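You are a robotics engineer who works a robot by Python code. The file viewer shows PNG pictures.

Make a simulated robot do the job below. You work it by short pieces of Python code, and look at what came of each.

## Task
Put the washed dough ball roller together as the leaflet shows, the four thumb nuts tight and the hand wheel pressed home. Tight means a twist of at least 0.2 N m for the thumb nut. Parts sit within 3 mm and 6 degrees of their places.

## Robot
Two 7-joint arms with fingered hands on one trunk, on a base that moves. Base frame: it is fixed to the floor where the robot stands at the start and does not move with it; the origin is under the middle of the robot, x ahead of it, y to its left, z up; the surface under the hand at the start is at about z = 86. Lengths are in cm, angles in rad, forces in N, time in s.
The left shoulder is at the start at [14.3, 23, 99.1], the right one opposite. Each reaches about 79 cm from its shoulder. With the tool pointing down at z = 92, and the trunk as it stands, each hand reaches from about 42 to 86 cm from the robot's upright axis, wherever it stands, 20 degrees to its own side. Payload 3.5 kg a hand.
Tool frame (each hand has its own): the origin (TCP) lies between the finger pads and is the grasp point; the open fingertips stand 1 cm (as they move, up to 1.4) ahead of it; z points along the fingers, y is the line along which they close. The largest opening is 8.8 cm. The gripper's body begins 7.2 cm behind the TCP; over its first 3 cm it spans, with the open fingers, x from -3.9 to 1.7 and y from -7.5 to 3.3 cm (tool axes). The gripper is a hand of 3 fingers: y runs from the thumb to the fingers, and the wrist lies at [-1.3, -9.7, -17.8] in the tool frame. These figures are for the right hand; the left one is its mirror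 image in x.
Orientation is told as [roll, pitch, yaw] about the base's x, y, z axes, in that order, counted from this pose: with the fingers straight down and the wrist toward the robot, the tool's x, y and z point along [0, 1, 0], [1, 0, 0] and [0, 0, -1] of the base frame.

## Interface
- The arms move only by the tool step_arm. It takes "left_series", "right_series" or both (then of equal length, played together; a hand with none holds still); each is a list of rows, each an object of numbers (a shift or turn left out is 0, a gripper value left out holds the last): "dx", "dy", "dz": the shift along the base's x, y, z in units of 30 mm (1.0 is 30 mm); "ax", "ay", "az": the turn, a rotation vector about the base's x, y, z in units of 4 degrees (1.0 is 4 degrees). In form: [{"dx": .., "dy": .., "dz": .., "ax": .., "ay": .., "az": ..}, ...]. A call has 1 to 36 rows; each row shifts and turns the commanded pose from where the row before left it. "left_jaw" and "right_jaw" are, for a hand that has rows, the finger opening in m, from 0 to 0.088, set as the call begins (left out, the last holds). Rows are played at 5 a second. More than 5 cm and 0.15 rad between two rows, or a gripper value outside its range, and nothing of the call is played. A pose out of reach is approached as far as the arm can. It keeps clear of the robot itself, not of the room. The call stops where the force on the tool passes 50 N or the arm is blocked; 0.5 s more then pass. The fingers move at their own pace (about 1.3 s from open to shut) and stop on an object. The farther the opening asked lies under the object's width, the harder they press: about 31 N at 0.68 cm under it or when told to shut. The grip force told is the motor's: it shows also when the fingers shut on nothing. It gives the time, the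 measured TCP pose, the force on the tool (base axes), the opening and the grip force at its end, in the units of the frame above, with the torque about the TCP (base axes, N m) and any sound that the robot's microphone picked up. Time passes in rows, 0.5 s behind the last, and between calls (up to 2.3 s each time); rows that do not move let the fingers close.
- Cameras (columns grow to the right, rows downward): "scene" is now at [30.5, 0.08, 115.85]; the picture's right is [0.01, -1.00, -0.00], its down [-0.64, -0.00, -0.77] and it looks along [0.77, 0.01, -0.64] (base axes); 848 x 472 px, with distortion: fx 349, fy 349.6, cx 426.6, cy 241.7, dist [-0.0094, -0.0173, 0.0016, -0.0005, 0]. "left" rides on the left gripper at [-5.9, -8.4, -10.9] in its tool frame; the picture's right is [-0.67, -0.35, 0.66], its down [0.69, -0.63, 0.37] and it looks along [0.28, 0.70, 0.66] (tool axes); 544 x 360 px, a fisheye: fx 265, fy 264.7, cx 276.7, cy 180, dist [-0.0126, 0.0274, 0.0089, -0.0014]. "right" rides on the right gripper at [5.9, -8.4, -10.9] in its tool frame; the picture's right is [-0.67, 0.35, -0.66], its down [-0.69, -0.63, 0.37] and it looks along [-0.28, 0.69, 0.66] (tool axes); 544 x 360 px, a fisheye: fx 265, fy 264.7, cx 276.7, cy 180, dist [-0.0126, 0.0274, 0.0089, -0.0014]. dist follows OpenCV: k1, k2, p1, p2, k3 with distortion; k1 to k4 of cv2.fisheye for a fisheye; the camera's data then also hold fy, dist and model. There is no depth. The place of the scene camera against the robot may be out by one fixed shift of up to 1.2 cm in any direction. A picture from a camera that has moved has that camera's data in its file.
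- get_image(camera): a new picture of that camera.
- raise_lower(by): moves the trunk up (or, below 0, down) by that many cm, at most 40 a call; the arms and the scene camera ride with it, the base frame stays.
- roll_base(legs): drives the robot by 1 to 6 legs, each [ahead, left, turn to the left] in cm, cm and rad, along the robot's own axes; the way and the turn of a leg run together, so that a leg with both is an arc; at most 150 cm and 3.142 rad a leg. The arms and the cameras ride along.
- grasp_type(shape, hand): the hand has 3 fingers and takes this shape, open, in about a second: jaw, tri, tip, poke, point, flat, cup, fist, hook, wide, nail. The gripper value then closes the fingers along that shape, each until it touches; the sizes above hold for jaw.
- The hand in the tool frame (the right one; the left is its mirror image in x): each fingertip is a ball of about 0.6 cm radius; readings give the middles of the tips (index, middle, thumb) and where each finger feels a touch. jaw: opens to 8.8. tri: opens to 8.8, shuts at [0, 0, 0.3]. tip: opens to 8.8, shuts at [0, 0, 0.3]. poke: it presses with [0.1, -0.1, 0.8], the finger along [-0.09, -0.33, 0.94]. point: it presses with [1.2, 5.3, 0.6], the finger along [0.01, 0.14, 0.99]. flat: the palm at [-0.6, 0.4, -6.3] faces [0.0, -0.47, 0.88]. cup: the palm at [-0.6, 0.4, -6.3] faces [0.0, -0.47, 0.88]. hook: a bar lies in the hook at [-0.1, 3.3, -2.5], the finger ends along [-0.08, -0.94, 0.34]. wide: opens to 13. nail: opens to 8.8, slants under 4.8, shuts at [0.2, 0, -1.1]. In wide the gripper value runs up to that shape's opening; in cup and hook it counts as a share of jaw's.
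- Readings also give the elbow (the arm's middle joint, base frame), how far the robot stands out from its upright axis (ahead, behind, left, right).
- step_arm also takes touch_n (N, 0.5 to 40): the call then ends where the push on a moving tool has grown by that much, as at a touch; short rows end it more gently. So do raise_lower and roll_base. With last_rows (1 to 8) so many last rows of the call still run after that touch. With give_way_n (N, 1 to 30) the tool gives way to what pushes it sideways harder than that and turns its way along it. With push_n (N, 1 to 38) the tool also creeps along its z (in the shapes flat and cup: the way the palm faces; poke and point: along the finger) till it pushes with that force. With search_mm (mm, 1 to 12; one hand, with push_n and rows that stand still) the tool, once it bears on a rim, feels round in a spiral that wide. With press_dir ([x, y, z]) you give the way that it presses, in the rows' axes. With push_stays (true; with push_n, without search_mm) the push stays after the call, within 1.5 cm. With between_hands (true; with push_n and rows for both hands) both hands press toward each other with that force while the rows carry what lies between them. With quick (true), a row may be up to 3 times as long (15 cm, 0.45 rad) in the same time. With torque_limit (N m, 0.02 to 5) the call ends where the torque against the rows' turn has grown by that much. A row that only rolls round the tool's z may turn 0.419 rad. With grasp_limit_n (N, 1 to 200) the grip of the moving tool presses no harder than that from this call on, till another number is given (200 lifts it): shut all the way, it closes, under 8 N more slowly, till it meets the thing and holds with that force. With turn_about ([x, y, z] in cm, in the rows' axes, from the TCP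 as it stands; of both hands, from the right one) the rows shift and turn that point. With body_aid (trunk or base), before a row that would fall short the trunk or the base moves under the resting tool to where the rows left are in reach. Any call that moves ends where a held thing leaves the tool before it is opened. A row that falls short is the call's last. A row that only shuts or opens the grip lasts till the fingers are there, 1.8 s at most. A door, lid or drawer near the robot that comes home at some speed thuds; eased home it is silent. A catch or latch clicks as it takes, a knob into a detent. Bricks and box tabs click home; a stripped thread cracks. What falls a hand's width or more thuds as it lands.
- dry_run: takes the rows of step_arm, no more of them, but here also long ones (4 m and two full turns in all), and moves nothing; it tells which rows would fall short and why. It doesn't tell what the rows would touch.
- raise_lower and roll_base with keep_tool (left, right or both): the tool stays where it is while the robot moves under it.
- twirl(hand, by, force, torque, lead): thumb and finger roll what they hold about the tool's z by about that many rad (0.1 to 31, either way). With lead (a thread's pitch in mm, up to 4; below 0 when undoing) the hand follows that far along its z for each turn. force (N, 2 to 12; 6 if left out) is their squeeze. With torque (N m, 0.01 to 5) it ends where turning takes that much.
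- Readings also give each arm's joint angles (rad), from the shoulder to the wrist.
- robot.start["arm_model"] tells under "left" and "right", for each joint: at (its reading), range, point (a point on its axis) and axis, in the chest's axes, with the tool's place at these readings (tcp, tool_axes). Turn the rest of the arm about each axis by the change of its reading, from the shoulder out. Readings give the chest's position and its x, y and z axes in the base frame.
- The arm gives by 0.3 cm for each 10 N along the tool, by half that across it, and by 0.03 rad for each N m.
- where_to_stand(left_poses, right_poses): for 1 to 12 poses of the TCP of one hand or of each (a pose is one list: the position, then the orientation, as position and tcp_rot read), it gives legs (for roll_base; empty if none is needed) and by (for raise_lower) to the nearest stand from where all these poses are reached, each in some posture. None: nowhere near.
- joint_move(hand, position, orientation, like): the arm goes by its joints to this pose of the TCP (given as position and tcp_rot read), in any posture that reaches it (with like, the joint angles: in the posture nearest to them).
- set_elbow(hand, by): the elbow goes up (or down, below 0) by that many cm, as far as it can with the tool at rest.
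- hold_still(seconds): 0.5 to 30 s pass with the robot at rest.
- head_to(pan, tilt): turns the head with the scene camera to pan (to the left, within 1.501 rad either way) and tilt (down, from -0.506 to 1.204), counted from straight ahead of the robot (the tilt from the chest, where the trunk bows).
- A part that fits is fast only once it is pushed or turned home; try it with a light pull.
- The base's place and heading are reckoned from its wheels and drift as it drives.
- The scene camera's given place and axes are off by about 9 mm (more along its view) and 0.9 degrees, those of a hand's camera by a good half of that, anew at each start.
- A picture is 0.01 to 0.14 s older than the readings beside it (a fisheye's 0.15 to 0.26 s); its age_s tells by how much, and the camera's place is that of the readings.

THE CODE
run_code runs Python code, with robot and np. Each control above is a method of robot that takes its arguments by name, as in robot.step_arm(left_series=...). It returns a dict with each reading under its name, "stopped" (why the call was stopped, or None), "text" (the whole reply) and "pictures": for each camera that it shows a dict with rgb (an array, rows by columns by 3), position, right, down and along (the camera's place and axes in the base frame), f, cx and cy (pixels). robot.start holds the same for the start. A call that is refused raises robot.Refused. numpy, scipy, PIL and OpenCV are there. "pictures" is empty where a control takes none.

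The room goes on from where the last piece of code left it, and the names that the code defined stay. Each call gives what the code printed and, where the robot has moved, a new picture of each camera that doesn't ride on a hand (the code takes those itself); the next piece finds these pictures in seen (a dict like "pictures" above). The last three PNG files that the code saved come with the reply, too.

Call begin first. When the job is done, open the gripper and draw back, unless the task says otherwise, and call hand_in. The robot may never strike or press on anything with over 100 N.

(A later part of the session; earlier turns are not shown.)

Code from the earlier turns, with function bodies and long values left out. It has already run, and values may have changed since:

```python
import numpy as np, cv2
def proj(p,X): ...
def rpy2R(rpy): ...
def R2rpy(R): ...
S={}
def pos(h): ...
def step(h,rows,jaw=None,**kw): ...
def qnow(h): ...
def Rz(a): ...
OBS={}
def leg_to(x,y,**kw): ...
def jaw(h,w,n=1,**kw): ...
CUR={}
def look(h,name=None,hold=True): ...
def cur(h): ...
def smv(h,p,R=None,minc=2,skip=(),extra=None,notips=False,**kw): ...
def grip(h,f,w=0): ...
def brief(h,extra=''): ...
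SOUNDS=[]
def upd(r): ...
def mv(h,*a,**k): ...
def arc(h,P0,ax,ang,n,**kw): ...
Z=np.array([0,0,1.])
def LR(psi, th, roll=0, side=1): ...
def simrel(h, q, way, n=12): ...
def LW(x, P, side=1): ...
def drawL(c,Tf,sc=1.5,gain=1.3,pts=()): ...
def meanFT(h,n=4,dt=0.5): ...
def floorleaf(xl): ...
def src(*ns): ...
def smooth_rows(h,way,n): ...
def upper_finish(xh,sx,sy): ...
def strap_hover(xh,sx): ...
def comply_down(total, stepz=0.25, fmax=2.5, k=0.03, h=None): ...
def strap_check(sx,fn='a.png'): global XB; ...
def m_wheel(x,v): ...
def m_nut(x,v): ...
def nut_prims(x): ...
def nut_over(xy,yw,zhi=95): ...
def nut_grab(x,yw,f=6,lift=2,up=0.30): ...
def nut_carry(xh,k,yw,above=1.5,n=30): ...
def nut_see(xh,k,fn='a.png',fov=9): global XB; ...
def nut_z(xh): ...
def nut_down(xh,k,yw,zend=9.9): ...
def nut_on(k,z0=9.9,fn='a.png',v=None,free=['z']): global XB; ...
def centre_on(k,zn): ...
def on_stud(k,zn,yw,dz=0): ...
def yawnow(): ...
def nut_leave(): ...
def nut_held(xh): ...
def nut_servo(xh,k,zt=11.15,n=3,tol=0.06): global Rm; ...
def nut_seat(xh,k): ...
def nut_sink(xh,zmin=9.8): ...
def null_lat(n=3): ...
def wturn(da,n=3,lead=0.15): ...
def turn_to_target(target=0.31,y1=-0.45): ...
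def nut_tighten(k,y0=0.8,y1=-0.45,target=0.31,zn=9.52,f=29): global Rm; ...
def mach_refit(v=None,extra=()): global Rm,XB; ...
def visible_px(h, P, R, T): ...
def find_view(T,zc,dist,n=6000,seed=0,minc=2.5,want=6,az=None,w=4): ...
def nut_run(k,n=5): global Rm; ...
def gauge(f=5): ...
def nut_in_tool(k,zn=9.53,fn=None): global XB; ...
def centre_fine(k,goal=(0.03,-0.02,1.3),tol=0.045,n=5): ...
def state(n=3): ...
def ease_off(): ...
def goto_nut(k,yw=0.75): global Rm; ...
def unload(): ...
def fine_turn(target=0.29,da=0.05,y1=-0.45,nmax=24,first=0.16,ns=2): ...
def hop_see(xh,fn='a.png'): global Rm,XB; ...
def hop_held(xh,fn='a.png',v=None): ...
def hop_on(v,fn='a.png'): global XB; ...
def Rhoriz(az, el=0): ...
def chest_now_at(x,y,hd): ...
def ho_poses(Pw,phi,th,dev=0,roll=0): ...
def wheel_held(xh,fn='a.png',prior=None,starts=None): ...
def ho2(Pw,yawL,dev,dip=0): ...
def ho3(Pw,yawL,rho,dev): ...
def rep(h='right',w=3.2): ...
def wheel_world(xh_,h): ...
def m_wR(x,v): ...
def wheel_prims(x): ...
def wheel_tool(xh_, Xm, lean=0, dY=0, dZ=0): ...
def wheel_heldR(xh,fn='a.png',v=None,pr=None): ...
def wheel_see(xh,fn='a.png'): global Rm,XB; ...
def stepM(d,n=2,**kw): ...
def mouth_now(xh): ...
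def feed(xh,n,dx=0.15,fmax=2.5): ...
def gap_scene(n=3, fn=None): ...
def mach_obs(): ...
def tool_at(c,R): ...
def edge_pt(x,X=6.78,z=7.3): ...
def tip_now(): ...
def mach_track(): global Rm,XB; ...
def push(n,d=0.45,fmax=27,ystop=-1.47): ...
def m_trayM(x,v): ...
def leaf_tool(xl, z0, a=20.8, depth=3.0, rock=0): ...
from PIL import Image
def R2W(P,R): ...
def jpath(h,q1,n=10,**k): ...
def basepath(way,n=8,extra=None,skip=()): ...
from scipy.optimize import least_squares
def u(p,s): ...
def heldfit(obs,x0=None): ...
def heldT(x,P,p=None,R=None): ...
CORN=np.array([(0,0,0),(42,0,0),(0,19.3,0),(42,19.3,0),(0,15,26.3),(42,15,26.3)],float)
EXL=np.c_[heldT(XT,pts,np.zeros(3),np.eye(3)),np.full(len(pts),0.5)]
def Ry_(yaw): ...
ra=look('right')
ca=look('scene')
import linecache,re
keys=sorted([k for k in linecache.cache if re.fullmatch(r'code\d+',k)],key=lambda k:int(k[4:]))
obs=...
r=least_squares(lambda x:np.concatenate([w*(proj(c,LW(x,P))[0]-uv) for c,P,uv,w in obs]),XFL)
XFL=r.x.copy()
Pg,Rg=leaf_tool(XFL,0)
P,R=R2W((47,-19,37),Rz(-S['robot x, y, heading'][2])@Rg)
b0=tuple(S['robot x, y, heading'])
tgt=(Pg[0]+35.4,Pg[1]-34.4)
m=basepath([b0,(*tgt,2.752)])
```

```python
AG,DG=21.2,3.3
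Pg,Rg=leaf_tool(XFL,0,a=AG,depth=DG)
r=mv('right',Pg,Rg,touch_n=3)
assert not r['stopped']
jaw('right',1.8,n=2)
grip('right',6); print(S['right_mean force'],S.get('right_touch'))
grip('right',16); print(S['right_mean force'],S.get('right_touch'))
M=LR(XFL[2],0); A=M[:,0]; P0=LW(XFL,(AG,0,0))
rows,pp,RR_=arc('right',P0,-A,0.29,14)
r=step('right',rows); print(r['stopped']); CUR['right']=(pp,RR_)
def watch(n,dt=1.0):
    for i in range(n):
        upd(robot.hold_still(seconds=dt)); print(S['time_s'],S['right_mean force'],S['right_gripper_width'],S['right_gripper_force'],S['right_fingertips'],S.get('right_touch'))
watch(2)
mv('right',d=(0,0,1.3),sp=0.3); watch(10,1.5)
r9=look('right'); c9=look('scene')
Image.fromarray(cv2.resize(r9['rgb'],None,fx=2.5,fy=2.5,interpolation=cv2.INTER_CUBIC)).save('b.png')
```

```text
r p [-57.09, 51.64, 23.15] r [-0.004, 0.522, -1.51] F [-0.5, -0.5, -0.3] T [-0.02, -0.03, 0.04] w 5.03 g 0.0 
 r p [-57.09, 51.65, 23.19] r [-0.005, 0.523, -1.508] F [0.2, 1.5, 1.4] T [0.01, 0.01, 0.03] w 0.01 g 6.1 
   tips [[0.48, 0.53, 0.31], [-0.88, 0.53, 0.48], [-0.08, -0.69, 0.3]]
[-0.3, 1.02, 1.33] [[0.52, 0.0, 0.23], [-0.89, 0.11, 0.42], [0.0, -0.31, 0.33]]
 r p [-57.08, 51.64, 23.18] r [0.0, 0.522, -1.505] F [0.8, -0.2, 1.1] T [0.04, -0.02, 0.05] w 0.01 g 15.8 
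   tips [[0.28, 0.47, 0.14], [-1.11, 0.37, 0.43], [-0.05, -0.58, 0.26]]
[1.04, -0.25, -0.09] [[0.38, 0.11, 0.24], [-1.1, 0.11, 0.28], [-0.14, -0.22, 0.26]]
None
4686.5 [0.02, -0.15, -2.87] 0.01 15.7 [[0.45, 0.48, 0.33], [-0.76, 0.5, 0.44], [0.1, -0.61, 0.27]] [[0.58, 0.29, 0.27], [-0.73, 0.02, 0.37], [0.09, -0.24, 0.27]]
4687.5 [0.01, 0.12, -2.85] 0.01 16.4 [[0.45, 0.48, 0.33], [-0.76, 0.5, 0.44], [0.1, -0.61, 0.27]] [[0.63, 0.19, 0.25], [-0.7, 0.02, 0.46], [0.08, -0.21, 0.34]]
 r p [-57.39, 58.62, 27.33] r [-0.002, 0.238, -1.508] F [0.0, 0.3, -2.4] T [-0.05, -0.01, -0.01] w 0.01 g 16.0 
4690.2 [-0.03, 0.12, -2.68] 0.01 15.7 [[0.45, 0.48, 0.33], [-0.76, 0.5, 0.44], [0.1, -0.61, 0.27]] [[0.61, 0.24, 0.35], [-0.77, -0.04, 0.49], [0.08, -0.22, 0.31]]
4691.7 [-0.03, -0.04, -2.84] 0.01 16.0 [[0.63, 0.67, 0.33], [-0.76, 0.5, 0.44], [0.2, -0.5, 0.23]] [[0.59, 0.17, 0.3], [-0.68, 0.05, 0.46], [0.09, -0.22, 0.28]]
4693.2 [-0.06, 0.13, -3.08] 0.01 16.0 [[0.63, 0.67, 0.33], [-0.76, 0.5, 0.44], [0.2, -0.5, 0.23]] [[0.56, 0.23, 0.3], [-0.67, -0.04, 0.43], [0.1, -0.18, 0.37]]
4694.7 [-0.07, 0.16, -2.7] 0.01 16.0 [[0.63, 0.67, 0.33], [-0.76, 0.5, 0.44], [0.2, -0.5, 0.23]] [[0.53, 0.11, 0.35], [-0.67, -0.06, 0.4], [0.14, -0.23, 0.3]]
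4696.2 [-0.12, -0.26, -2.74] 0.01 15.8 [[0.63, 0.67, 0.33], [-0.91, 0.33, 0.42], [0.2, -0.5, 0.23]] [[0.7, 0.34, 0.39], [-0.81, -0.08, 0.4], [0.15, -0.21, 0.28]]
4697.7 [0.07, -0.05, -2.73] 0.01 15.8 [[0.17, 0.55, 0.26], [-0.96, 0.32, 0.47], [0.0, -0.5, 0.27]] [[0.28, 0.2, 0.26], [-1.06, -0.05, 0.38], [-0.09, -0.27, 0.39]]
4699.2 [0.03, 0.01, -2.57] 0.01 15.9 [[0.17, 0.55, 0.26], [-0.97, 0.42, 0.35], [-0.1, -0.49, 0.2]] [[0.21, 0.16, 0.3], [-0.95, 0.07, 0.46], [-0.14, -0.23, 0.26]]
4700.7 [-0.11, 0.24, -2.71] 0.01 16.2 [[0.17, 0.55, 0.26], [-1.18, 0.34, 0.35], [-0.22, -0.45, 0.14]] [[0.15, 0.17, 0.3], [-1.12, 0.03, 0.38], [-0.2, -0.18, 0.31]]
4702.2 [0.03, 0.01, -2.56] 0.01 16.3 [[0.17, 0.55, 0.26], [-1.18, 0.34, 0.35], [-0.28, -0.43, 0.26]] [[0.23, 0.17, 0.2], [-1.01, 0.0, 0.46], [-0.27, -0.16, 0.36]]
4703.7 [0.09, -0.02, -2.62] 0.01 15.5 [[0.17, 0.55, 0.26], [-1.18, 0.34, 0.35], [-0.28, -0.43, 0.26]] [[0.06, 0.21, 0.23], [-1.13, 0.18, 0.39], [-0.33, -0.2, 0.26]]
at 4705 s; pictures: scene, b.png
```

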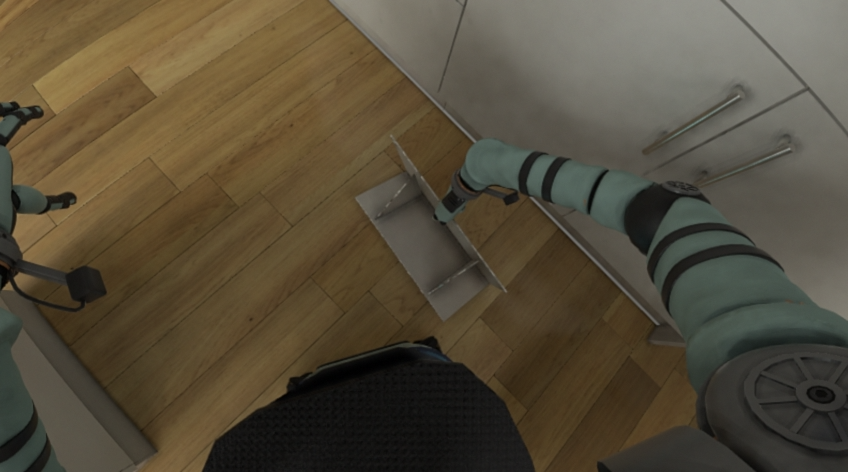

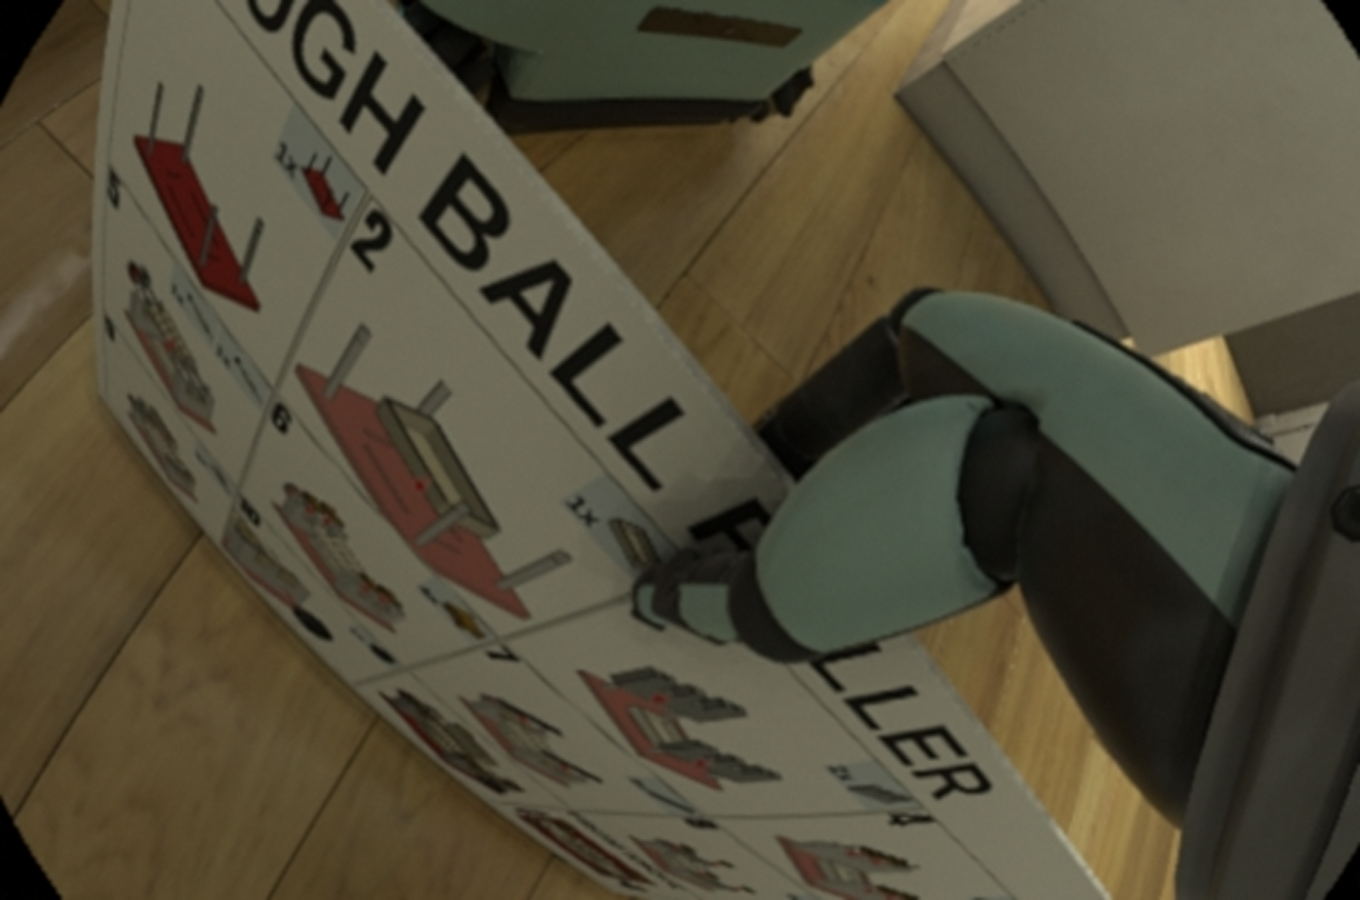

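```python
def track(ref,c):
    g0=cv2.cvtColor(ref['rgb'],cv2.COLOR_RGB2GRAY); g1=cv2.cvtColor(c['rgb'],cv2.COLOR_RGB2GRAY)
    pts=np.array([[(668,462)],[(525,305)],[(376,240)],[(200,225)],[(420,480)],[(945,775)],[(660,715)]],'f4')/2.5
    p1,st,er=cv2.calcOpticalFlowPyrLK(g0,g1,pts,None,winSize=(25,25),maxLevel=3)
    return (p1-pts)[:,0].round(1).tolist()
REF=r9
for i in range(10):
    upd(robot.hold_still(seconds=4)); c=look('right',hold=False)
    print(S['time_s'],S['right_mean force'],S['right_fingertips'],np.round(track(REF,c),1).tolist())
    if S['right_mean force'][2]>-1.0: break
Image.fromarray(cv2.resize(c['rgb'],None,fx=2.5,fy=2.5,interpolation=cv2.INTER_CUBIC)).save('b.png')
```

```text
4708.7 [0.12, -0.09, -2.75] [[0.11, 0.38, 0.21], [-1.08, 0.45, 0.41], [-0.33, -0.53, 0.27]] [[-1.2, 1.4], [-2.5, 1.7], [-3.2, 1.4], [-3.1, 1.2], [-1.3, 0.4], [-0.5, -1.3], [0.3, -1.1]]
4712.7 [0.1, -0.02, -2.8] [[0.47, 0.42, 0.26], [-0.91, 0.33, 0.46], [-0.11, -0.6, 0.2]] [[-0.9, 1.1], [0.1, 0.1], [2.0, -1.1], [4.6, -2.7], [0.9, -1.6], [-2.3, 4.6], [-1.3, 0.7]]
4716.7 [-0.05, 0.05, -2.74] [[0.71, 0.43, 0.27], [-0.9, 0.37, 0.37], [0.03, -0.58, 0.32]] [[-4.8, -0.6], [-6.5, 0.2], [-7.0, 0.6], [-6.7, 0.9], [-4.4, -0.5], [-2.8, -3.8], [-2.1, -2.8]]
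4720.7 [-0.03, -0.02, -2.73] [[0.4, 0.51, 0.3], [-1.03, 0.35, 0.32], [0.14, -0.52, 0.32]] [[-5.8, -4.5], [-3.7, -7.4], [-4.6, -11.0], [-6.6, -14.3], [-7.8, -9.4], [-11.8, -2.1], [-10.7, -6.2]]
4724.7 [0.07, -0.04, -2.78] [[0.59, 0.47, 0.34], [-0.71, 0.38, 0.34], [0.07, -0.6, 0.32]] [[-7.3, -0.0], [-9.4, 1.5], [-8.7, 2.1], [-6.1, 2.4], [-4.6, -0.4], [-3.6, -3.3], [-2.1, -3.4]]
4728.7 [0.01, -0.04, -2.72] [[0.68, 0.44, 0.32], [-0.98, 0.71, 0.48], [0.06, -0.52, 0.26]] [[-14.0, -5.2], [-13.1, -7.0], [-12.9, -8.7], [-12.8, -10.5], [-13.7, -7.7], [-14.8, -3.4], [-14.2, -5.9]]
4732.7 [-0.02, 0.01, -2.76] [[0.38, 0.58, 0.3], [-0.86, 0.38, 0.37], [-0.03, -0.49, 0.26]] [[-9.9, -1.3], [-10.5, 1.1], [-7.1, 2.7], [-2.3, 3.5], [-4.5, -0.4], [-5.4, -1.8], [-3.7, -2.1]]
4736.7 [-0.02, -0.05, -2.68] [[0.55, 0.51, 0.32], [-0.71, 0.4, 0.32], [-0.03, -0.49, 0.26]] [[-10.0, -2.9], [-8.4, -1.3], [-2.3, 0.3], [4.5, 1.1], [-2.7, -1.9], [-6.1, 2.9], [-4.9, 0.1]]
4740.7 [0.06, 0.11, -2.83] [[0.55, 0.51, 0.32], [-0.71, 0.4, 0.32], [0.12, -0.58, 0.28]] [[-9.5, -3.5], [-6.6, -2.8], [0.2, -1.7], [7.4, -1.6], [-2.2, -3.5], [-7.5, 5.2], [-6.3, 0.7]]
4744.7 [-0.01, -0.05, -2.8] [[0.55, 0.51, 0.32], [-0.71, 0.4, 0.32], [0.12, -0.58, 0.28]] [[-9.5, -3.4], [-6.6, -2.8], [-0.0, -1.8], [6.9, -2.0], [-2.4, -3.6], [-7.7, 5.0], [-6.4, 0.5]]
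at 4745 s; pictures: scene, b.png
```

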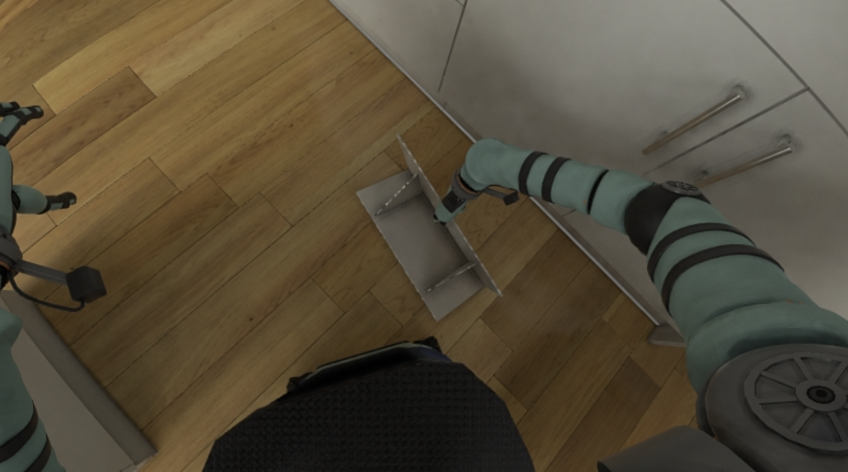

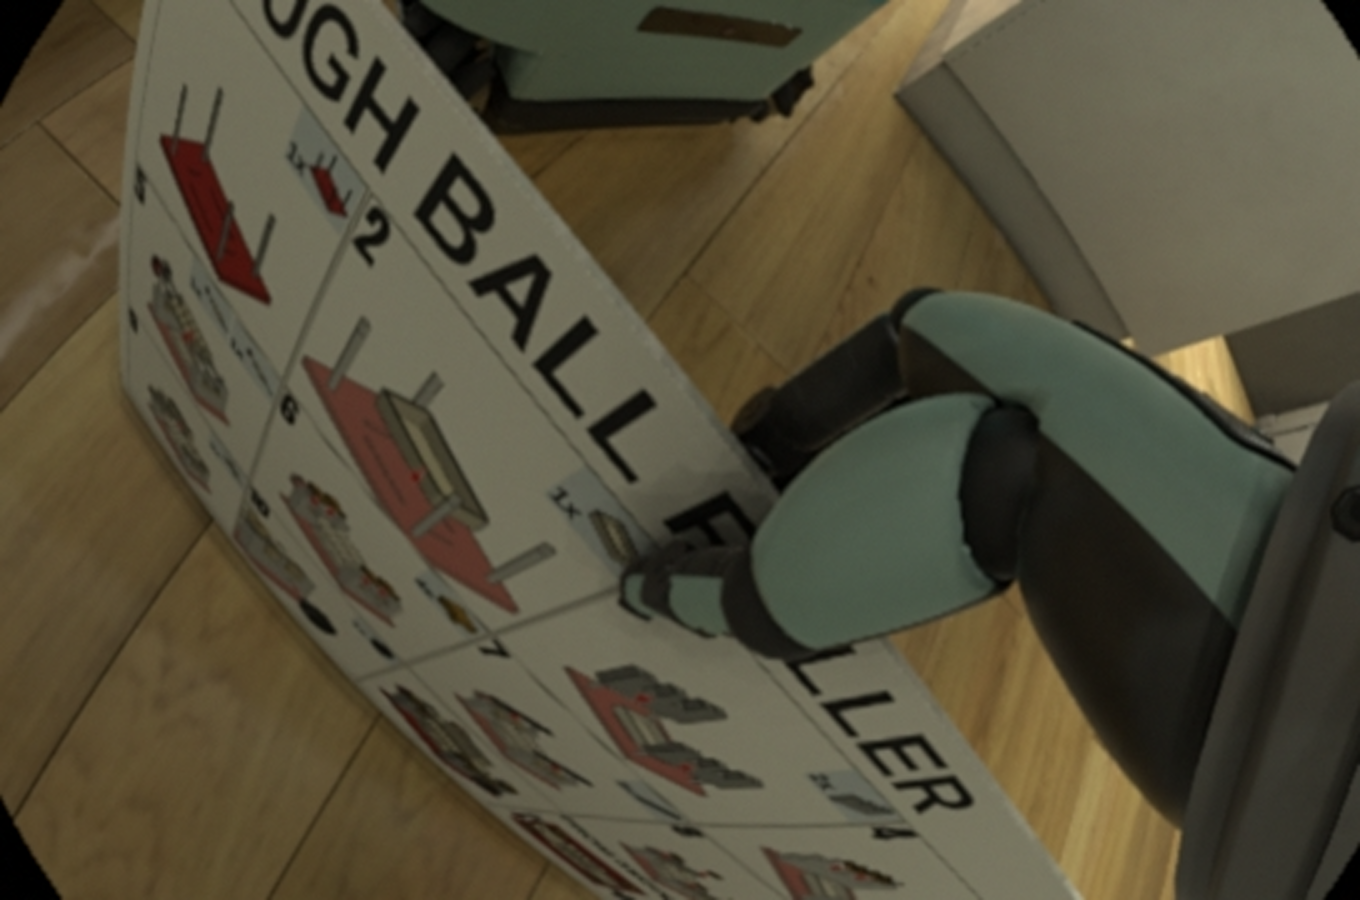

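```python
for k in ('fsheet','ffoot','fg0','fh0','fg1','fh1'): OBS.pop(k,None)
bx,by,bh=S['robot x, y, heading']; p,R=cur('right'); Pr=Rz(-bh)@(p-[bx,by,0]); Rr0=Rz(-bh)@R; print(Pr,R2rpy(Rr0)); y0=R2rpy(Rr0)[2]
zc=29.5
q=simrel('right',qnow('right'),[(Pr,Rr0,0),((50,-17,zc),Ry_(y0),0),((50,-10,zc),Ry_(1.0),0),((48,-2,zc),Ry_(0.0),0),((55,-2,23.5),rpy2R((0,0.523,0)),0),((55,-14,23.5),rpy2R((0,0.523,0)),0)])
def held_ok():
    upd(robot.hold_still(seconds=0.5)); print('   F',S['right_mean force'],S['right_fingertips']); return S['right_mean force'][2]<-1.5
mv('right',d=(0,0,zc-p[2]),sp=0.4,quiet=True)
P,R=R2W((50,-17,zc),Ry_(y0))
rows,P,R=smooth_rows('right',[(P,R)],16); r=step('right',rows); CUR['right']=(P,R); print(r['stopped']); rep('right')
if held_ok():
    b0=tuple(S['robot x, y, heading'])
    m=basepath([b0,(-12,24,2.752)],extra=EXL)
    if m>7:
        leg_to(-12,24); CUR.clear()
        if held_ok():
            P,R=R2W((50,-10,zc),Ry_(1.0))
            rows,P,R=smooth_rows('right',[(P,R)],28); r=step('right',rows); CUR['right']=(P,R); print(r['stopped']); rep('right'); held_ok()
upd(robot.head_to(pan=0,tilt=0.85))
```

```text
[ 48.38 -25.51  27.38] [-0.    0.24  2.02]
(50, -17, 29.5) err 0.0 margin 1.05 [ 1.    0.65 -0.95  1.18  1.63 -1.21 -1.2 ] elbow [ 33.62 -35.8   63.88]
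(50, -10, 29.5) err 0.0 margin 0.93 [ 0.86  0.53 -0.85  1.36  0.92 -0.97  0.06] elbow [ 29.69 -33.81  60.68]
(48, -2, 29.5) err 0.0 margin 0.58 [ 0.75  0.18 -0.76  1.33  0.26 -1.35  1.39] elbow [ 25.03 -24.44  57.16]
(55, -2, 23.5) err 1.94 margin 0.27 [ 1.29  0.04 -1.28  0.36  1.12 -0.89  1.06] elbow [ 36.79 -15.87  64.42]
(55, -14, 23.5) err 1.76 margin 0.16 [ 1.21  0.35 -1.24  0.61  1.19 -0.87  0.94] elbow [ 37.56 -25.34  63.82]
None
[-62.13  51.5   29.36] [ 1.09  0.73 -1.16  1.24  1.7  -1.07 -1.18] [-41.55, 64.54, 66.11] (19.0, 'cab', 'fore')
   F [0.32, 0.02, -2.15] [[0.55, 0.51, 0.32], [-0.71, 0.4, 0.32], [0.12, -0.58, 0.28]]
(-12, 24, 2.752) {'left': (8.6, 'pen', 'fore'), 'right': (13.0, 'cab', 'fore')}
   F [0.06, 0.06, -2.71] [[0.22, 0.53, 0.22], [-0.8, 0.24, 0.41], [0.15, -0.5, 0.26]]
None
[-54.85  52.01  29.33] [ 0.94  0.61 -1.01  1.4   0.94 -0.9   0.18] [-28.66, 68.58, 62.35] (16.5, 'cab', 'fore')
   F [0.22, 0.16, -2.52] [[0.09, 0.46, 0.2], [-1.0, 0.39, 0.46], [-0.17, -0.7, 0.34]]
at 4760 s; pictures: scene
```

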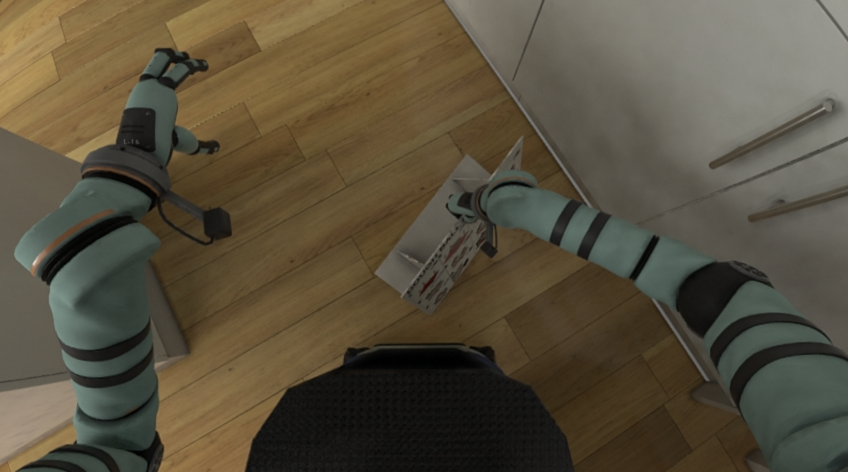

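```python
bx,by,bh=S['robot x, y, heading']; p,R=cur('right'); Pr=Rz(-bh)@(p-[bx,by,0]); Rr0=Rz(-bh)@R
R52=rpy2R((0,0.523,0))
q=simrel('right',qnow('right'),[(Pr,Rr0,0),((41,-2,zc),Ry_(0.0),0),((41,-2,26),Ry_(0.0),0),((48,-2,23.2),R52,0),((52,-2,31),R52,0),((52,-16,31),R52,0),((48,-16,23.2),R52,0),((41,-16,26),Ry_(0),0),((50,-14,42),Ry_(0),0),((50,-14,87),Ry_(0),45),((47,-14,128),Ry_(0),45),((47,-14,112),Ry_(0),45),((54,-14,109.5),R52,45)])
print('left'); ql=simrel('left',qnow('left'),[((61,24,64.6),rpy2R((0,-0.6,0)),0),((54,16,42),Ry_(0),0),((52,12,31),R52,0),((48,12,23.2),R52,0),((41,12,26),Ry_(0),0),((50,14,42),Ry_(0),0),((50,14,87),Ry_(0),45),((47,14,128),Ry_(0),45),((47,14,112),Ry_(0),45),((54,14,109.5),R52,45)])
```

```text
(41, -2, 29.5) err 0.0 margin 0.6 [ 0.58  0.2  -0.83  1.51  0.17 -1.42  1.48] elbow [ 19.8  -26.1   56.28]
(41, -2, 26) err 0.0 margin 0.61 [ 0.68  0.24 -0.97  1.35  0.18 -1.3   1.6 ] elbow [ 22.78 -26.38  56.74]
(48, -2, 23.2) err 0.0 margin 0.52 [ 1.05  0.12 -0.97  0.74  0.72 -1.1   1.25] elbow [ 32.72 -20.09  60.59]
(52, -2, 31) err 0.0 margin 0.53 [ 1.13  0.26 -0.97  1.05  0.92 -1.41  1.38] elbow [ 35.63 -23.78  62.23]
(52, -16, 31) err 0.0 margin 0.7 [ 0.98  0.61 -0.9   1.31  1.02 -1.34  1.23] elbow [ 33.18 -34.91  63.14]
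(48, -16, 23.2) err 0.0 margin 0.89 [ 0.9   0.48 -0.94  1.07  0.84 -1.09  1.12] elbow [ 30.7  -32.    60.54]
(41, -16, 26) err 0.0 margin 0.9 [ 0.54  0.58 -0.87  1.58  0.25 -1.12  1.46] elbow [ 20.23 -37.19  59.33]
(50, -14, 42) err 0.0 margin 0.58 [ 0.72  0.61 -0.64  1.93  0.75 -1.72  1.46] elbow [ 26.23 -37.28  60.82]
(50, -14, 87) err 0.0 margin 0.69 [ 0.69  0.4  -0.93  1.11  0.84 -1.2   1.15] elbow [ 22.55 -31.2  115.58]
(47, -14, 128) err 0.0 margin 0.7 [ 1.41  0.93 -0.96  1.79  1.98 -2.03  1.78] elbow [ 28.24 -39.49 139.94]
(47, -14, 112) err 0.0 margin 0.67 [ 1.17  0.88 -1.15  1.83  1.53 -1.66  1.69] elbow [ 27.42 -40.19 132.55]
(54, -14, 109.5) err 0.0 margin 0.74 [ 1.25  0.59 -1.11  1.09  1.81 -1.74  1.25] elbow [ 31.05 -31.8  131.33]
left
(54, 16, 42) err 0.0 margin 0.22 [ 0.68  0.44 -0.39  1.81  0.71 -1.71  1.16] elbow [25.04 33.38 58.76]
(52, 12, 31) err 0.0 margin 0.74 [ 0.91  0.41 -0.69  1.26  0.87 -1.48  1.18] elbow [31.19 30.3  60.32]
(48, 12, 23.2) err 0.0 margin 0.77 [ 0.91  0.37 -0.87  1.01  0.76 -1.14  1.14] elbow [30.48 28.75 59.63]
(41, 12, 26) err 0.0 margin 0.79 [ 0.57  0.49 -0.9   1.54  0.23 -1.19  1.5 ] elbow [20.81 34.35 58.2 ]
(50, 14, 42) err 0.0 margin 0.58 [ 0.71  0.61 -0.64  1.93  0.75 -1.72  1.45] elbow [26.12 37.2  60.74]
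(50, 14, 87) err 0.0 margin 0.69 [ 0.69  0.4  -0.93  1.11  0.84 -1.2   1.15] elbow [ 22.51  31.18 115.56]
(47, 14, 128) err 0.0 margin 0.7 [ 1.41  0.93 -0.96  1.8   1.98 -2.03  1.78] elbow [ 28.23  39.49 139.91]
(47, 14, 112) err 0.0 margin 0.66 [ 1.17  0.88 -1.15  1.83  1.53 -1.66  1.69] elbow [ 27.4   40.19 132.53]
(54, 14, 109.5) err 0.0 margin 0.74 [ 1.25  0.59 -1.11  1.09  1.81 -1.74  1.25] elbow [ 31.04  31.81 131.32]
at 4760 s; pictures: none, as the robot has not moved
```

```python
P,R=R2W((41,-2,zc),Ry_(0.0))
rows,P,R=smooth_rows('right',[(P,R)],30); r=step('right',rows); CUR['right']=(P,R); print(r['stopped']); rep('right')
if held_ok():
    p,_=cur('right'); mv('right',[p[0],p[1],26.6],sp=0.4,quiet=True)
    for k in range(10):
        F,T=meanFT('right',2); print(cur('right')[0][2].round(2),F)
        if F[2]>-1.4: break
        mv('right',d=(0,0,-0.2),sp=0.2,quiet=True)
rb=look('right'); cb=look('scene')
Image.fromarray(cv2.resize(rb['rgb'],None,fx=2.5,fy=2.5,interpolation=cv2.INTER_CUBIC)).save('b.png')
Image.fromarray(cv2.resize(cb['rgb'],None,fx=2,fy=2,interpolation=cv2.INTER_CUBIC)).save('a.png')
```

```text
None
[-49.5   41.36  29.5 ] [ 0.51  0.14 -0.73  1.54  0.09 -1.4   1.36] [-19.32, 53.39, 55.86] (32.4, 'cab', 'upper')
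   F [-0.02, 0.0, -2.52] [[0.58, 0.52, 0.23], [-0.99, 0.48, 0.42], [-0.23, -0.46, 0.21]]
26.6 [-0.21 -0.04 -2.53]
26.4 [-0.22  0.04 -2.63]
26.2 [-0.22 -0.12 -2.18]
26.0 [-0.66  1.07  2.36]
at 4775 s; pictures: scene, b.png, a.png
```

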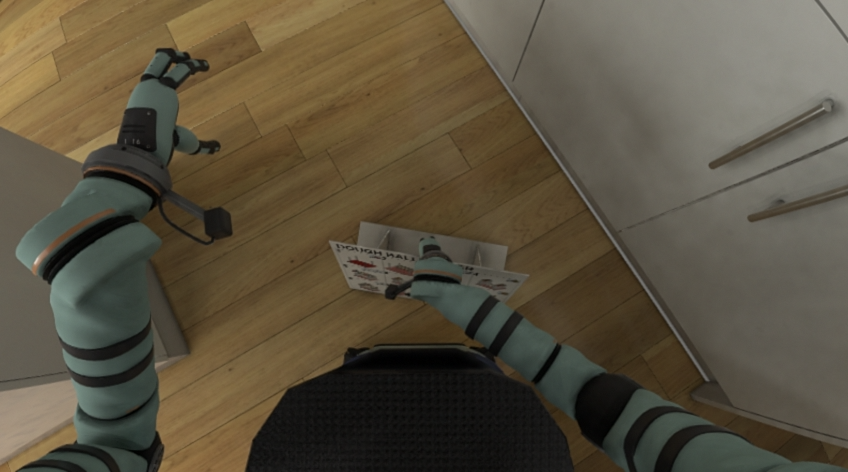

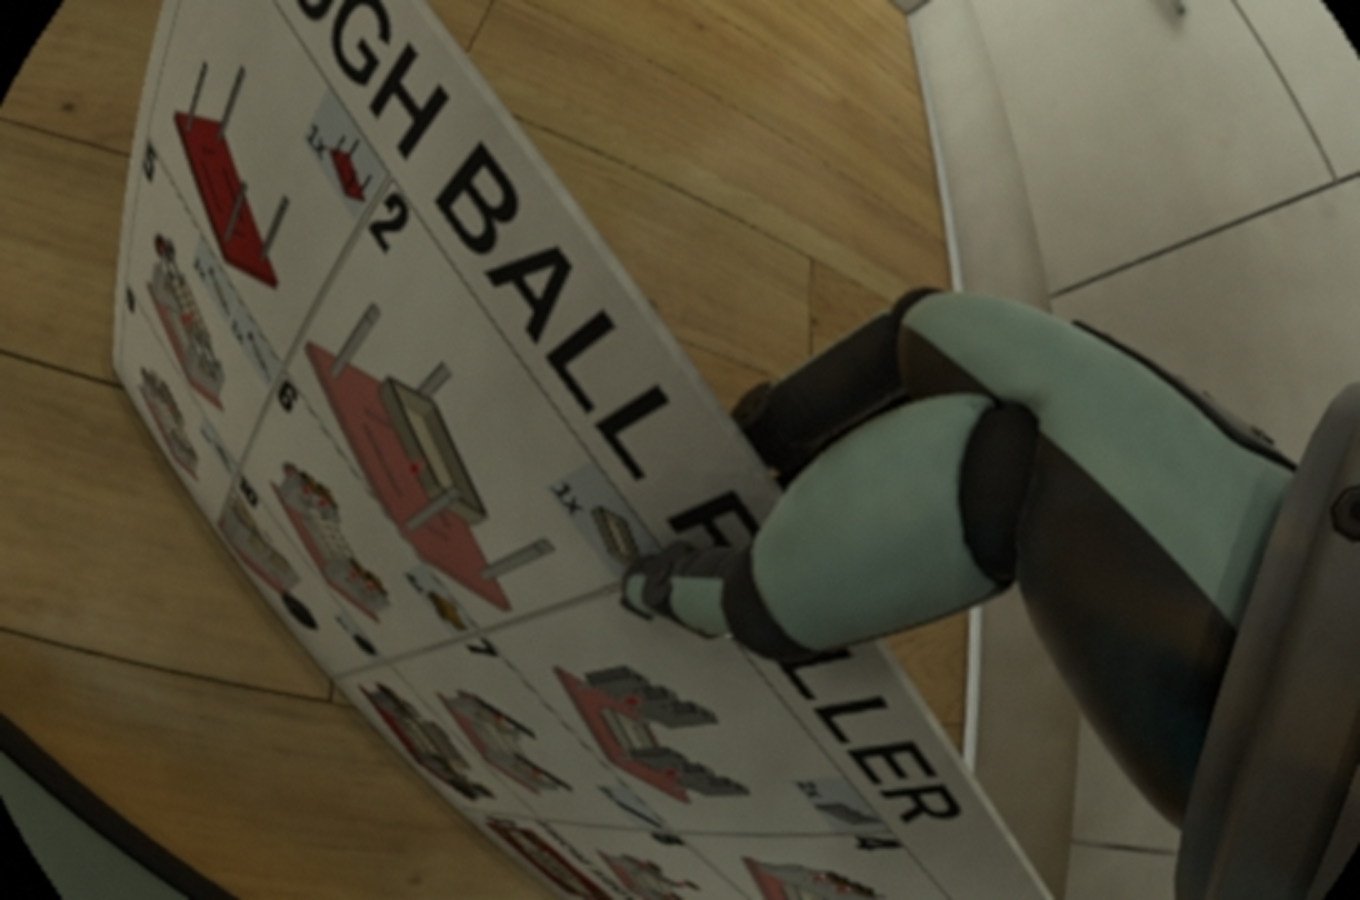

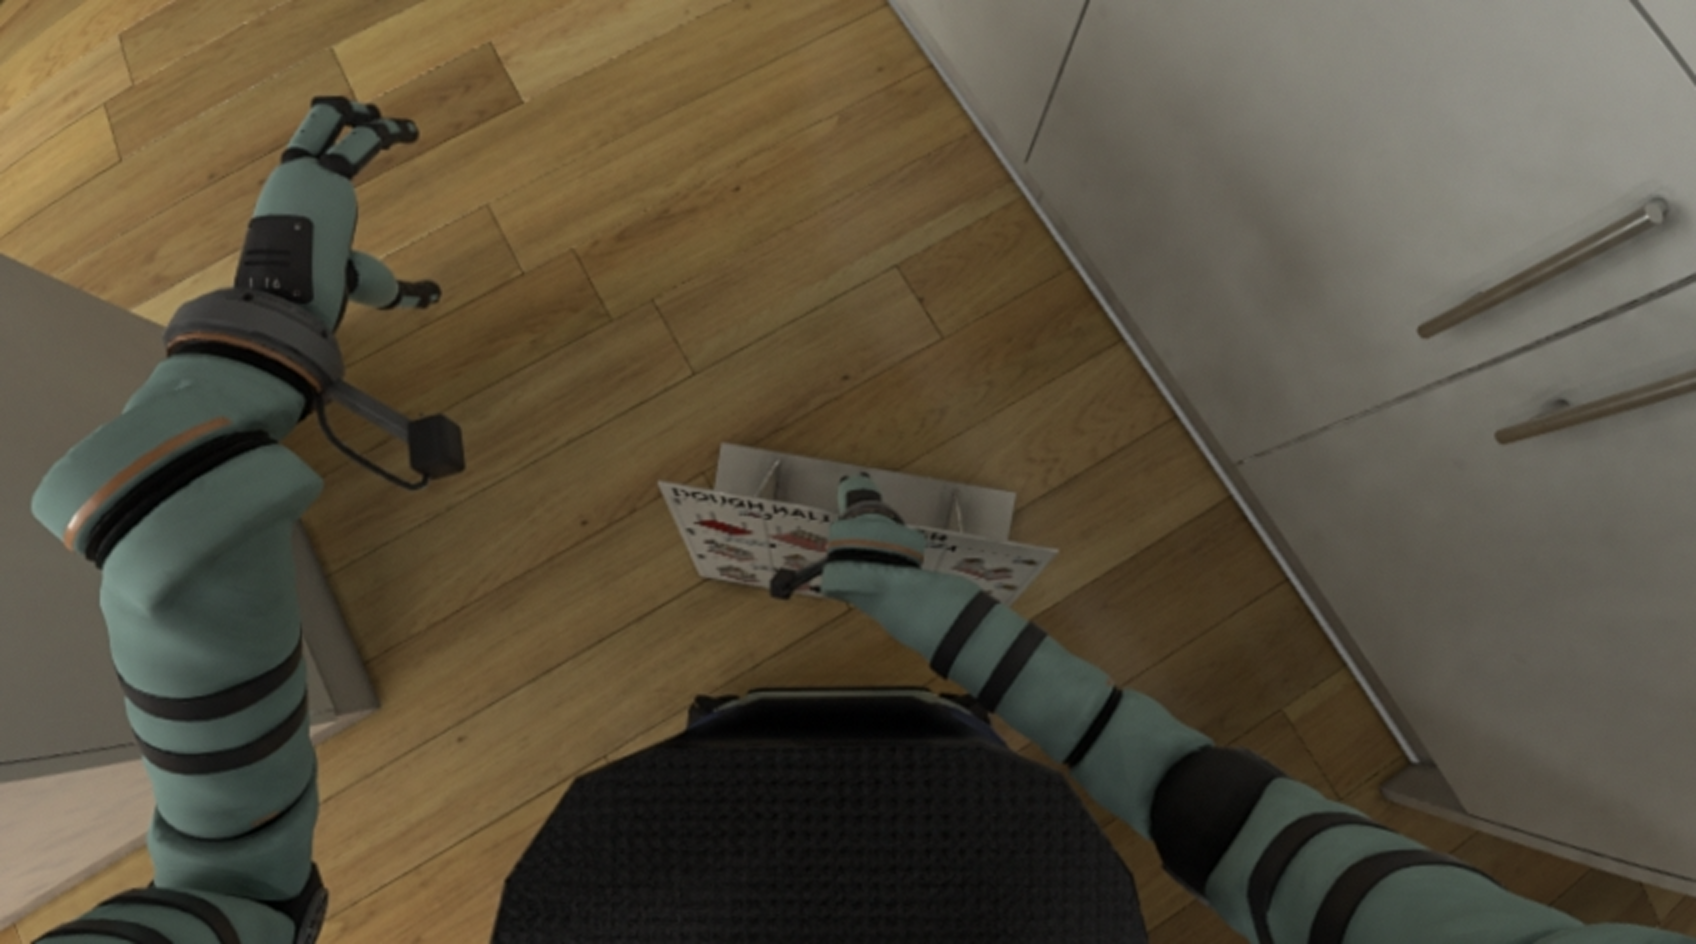

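```python
mv('right',d=(0,0,0.1),sp=0.2,quiet=True)
obs=[(rb,(42,0,0),u((115,368),2.5),1),(rb,(21,0,0),u((334,680),2.5),.5),
     (cb,(42,15,26.3),u((658,481),2),.6),(cb,(0,15,26.3),u((1058,550),2),.6),(cb,(42,19.3,0),u((721,443),2),.6),(cb,(0,19.3,0),u((1015,493),2),.6),(cb,(42,0,0),u((703,577),2),.6)]
XT=heldfit(obs); C=heldT(XT,CORN); print(C)
A=C[1]-C[0]; A[2]=0; A/=np.linalg.norm(A); P0=(C[0]+C[1])/2; P0[2]=0
p,R=cur('right'); nB=np.cross(A,Z); print('grip ahead of edge',(p-P0)@nB,'height',p[2])
rad=np.hypot((p-P0)@nB,p[2]); a0=np.arctan2((p-P0)@nB,p[2]); print(rad,a0)
tot=0.528-a0
for k,ang in enumerate((tot*0.5,tot*0.5-0.04,0.015,0.015,0.015,0.015)):
    rows,pp,RR_=arc('right',P0,A,ang,8 if ang>0.05 else 2)
    r=step('right',rows,touch_n=6); CUR['right']=(pp,RR_)
    F,T=meanFT('right',2); print(pos('right'),S['right_tcp_rot'],F,r['stopped'])
    if r['stopped'] or (k>=1 and F[2]>0.3 and pos('right')[2]<23.6): break
```

```text
held [ 1.06  0.4  -0.58  0.04  0.01  0.18] res [-0.8 -0.7 -0.7 -1.7 -0.2  2.2  0.8  1.   1.9  1.   2.7 -0.2  1.7  0.8  1.6  2.  -0.9]
[[-32.69  55.1    1.1 ]
 [-54.85  19.46  -0.39]
 [-48.64  64.82   5.97]
 [-70.8   29.18   4.48]
 [-39.92  58.38  30.32]
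 [-62.09  22.74  28.83]]
grip ahead of edge 7.282190981527709 height 26.218248092745178
27.21078533493989 0.27092363200093333
[-52.3   43.17  25.18] [0.025, 0.358, 2.766] [-0.24  0.15 -1.3 ] None
[-54.22  44.25  23.92] [0.038, 0.443, 2.773] [ 0.03 -0.28 -1.79] None
[-54.46  44.47  23.77] [0.039, 0.463, 2.77] [ 0.33  0.15 -2.25] None
[-54.87  44.66  23.67] [0.047, 0.472, 2.775] [1.37 0.39 1.19] None
[-55.04  44.57  23.61] [0.046, 0.483, 2.775] [-1.   -1.6   2.16] stopped in row 2 (right hand): the force on the tool changed by as much as was asked; the commanded pose now lies on the row's line, as far along as the tool got
at 4788 s; pictures: scene
```

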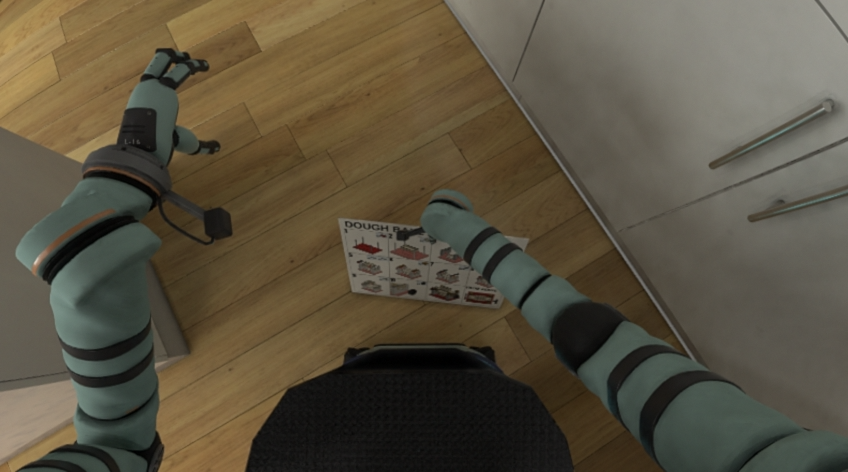

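```python
CUR.clear(); step('right',[{}]*4,jaw=5.0,grasp_limit_n=200); brief('right')
p,R=cur('right'); mv('right',p-R[:,2]*8,sp=0.8,touch_n=3)
P,R=R2W((50,-17,33),R52); mv('right',P,R,sp=1.2); rep('right')
rb=look('right'); cb=look('scene')
Image.fromarray(cv2.resize(rb['rgb'],None,fx=2.5,fy=2.5,interpolation=cv2.INTER_CUBIC)).save('b.png')
Image.fromarray(cv2.resize(cb['rgb'],None,fx=2,fy=2,interpolation=cv2.INTER_CUBIC)).save('a.png')
```

```text
r p [-55.1, 44.57, 23.63] r [0.046, 0.483, 2.775] F [1.1, 0.7, 0.5] T [-0.02, 0.07, 0.0] w 4.96 g 0.1 
 r p [-58.3, 46.36, 30.37] r [0.046, 0.483, 2.775] F [0.6, 0.1, 0.1] T [-0.01, 0.02, -0.03] w 4.96 g 0.0 
 r p [-51.95, 58.56, 32.77] r [0.005, 0.522, 2.756] F [-0.6, 0.4, 0.3] T [0.03, 0.01, -0.01] w 4.96 g 0.0 
[-51.95  58.56  32.77] [ 0.72  0.46 -0.47  1.5   0.86 -1.62  1.1 ] [-23.87, 64.45, 59.02] (20.9, 'cab', 'fore')
at 4798 s; pictures: scene, b.png, a.png
```

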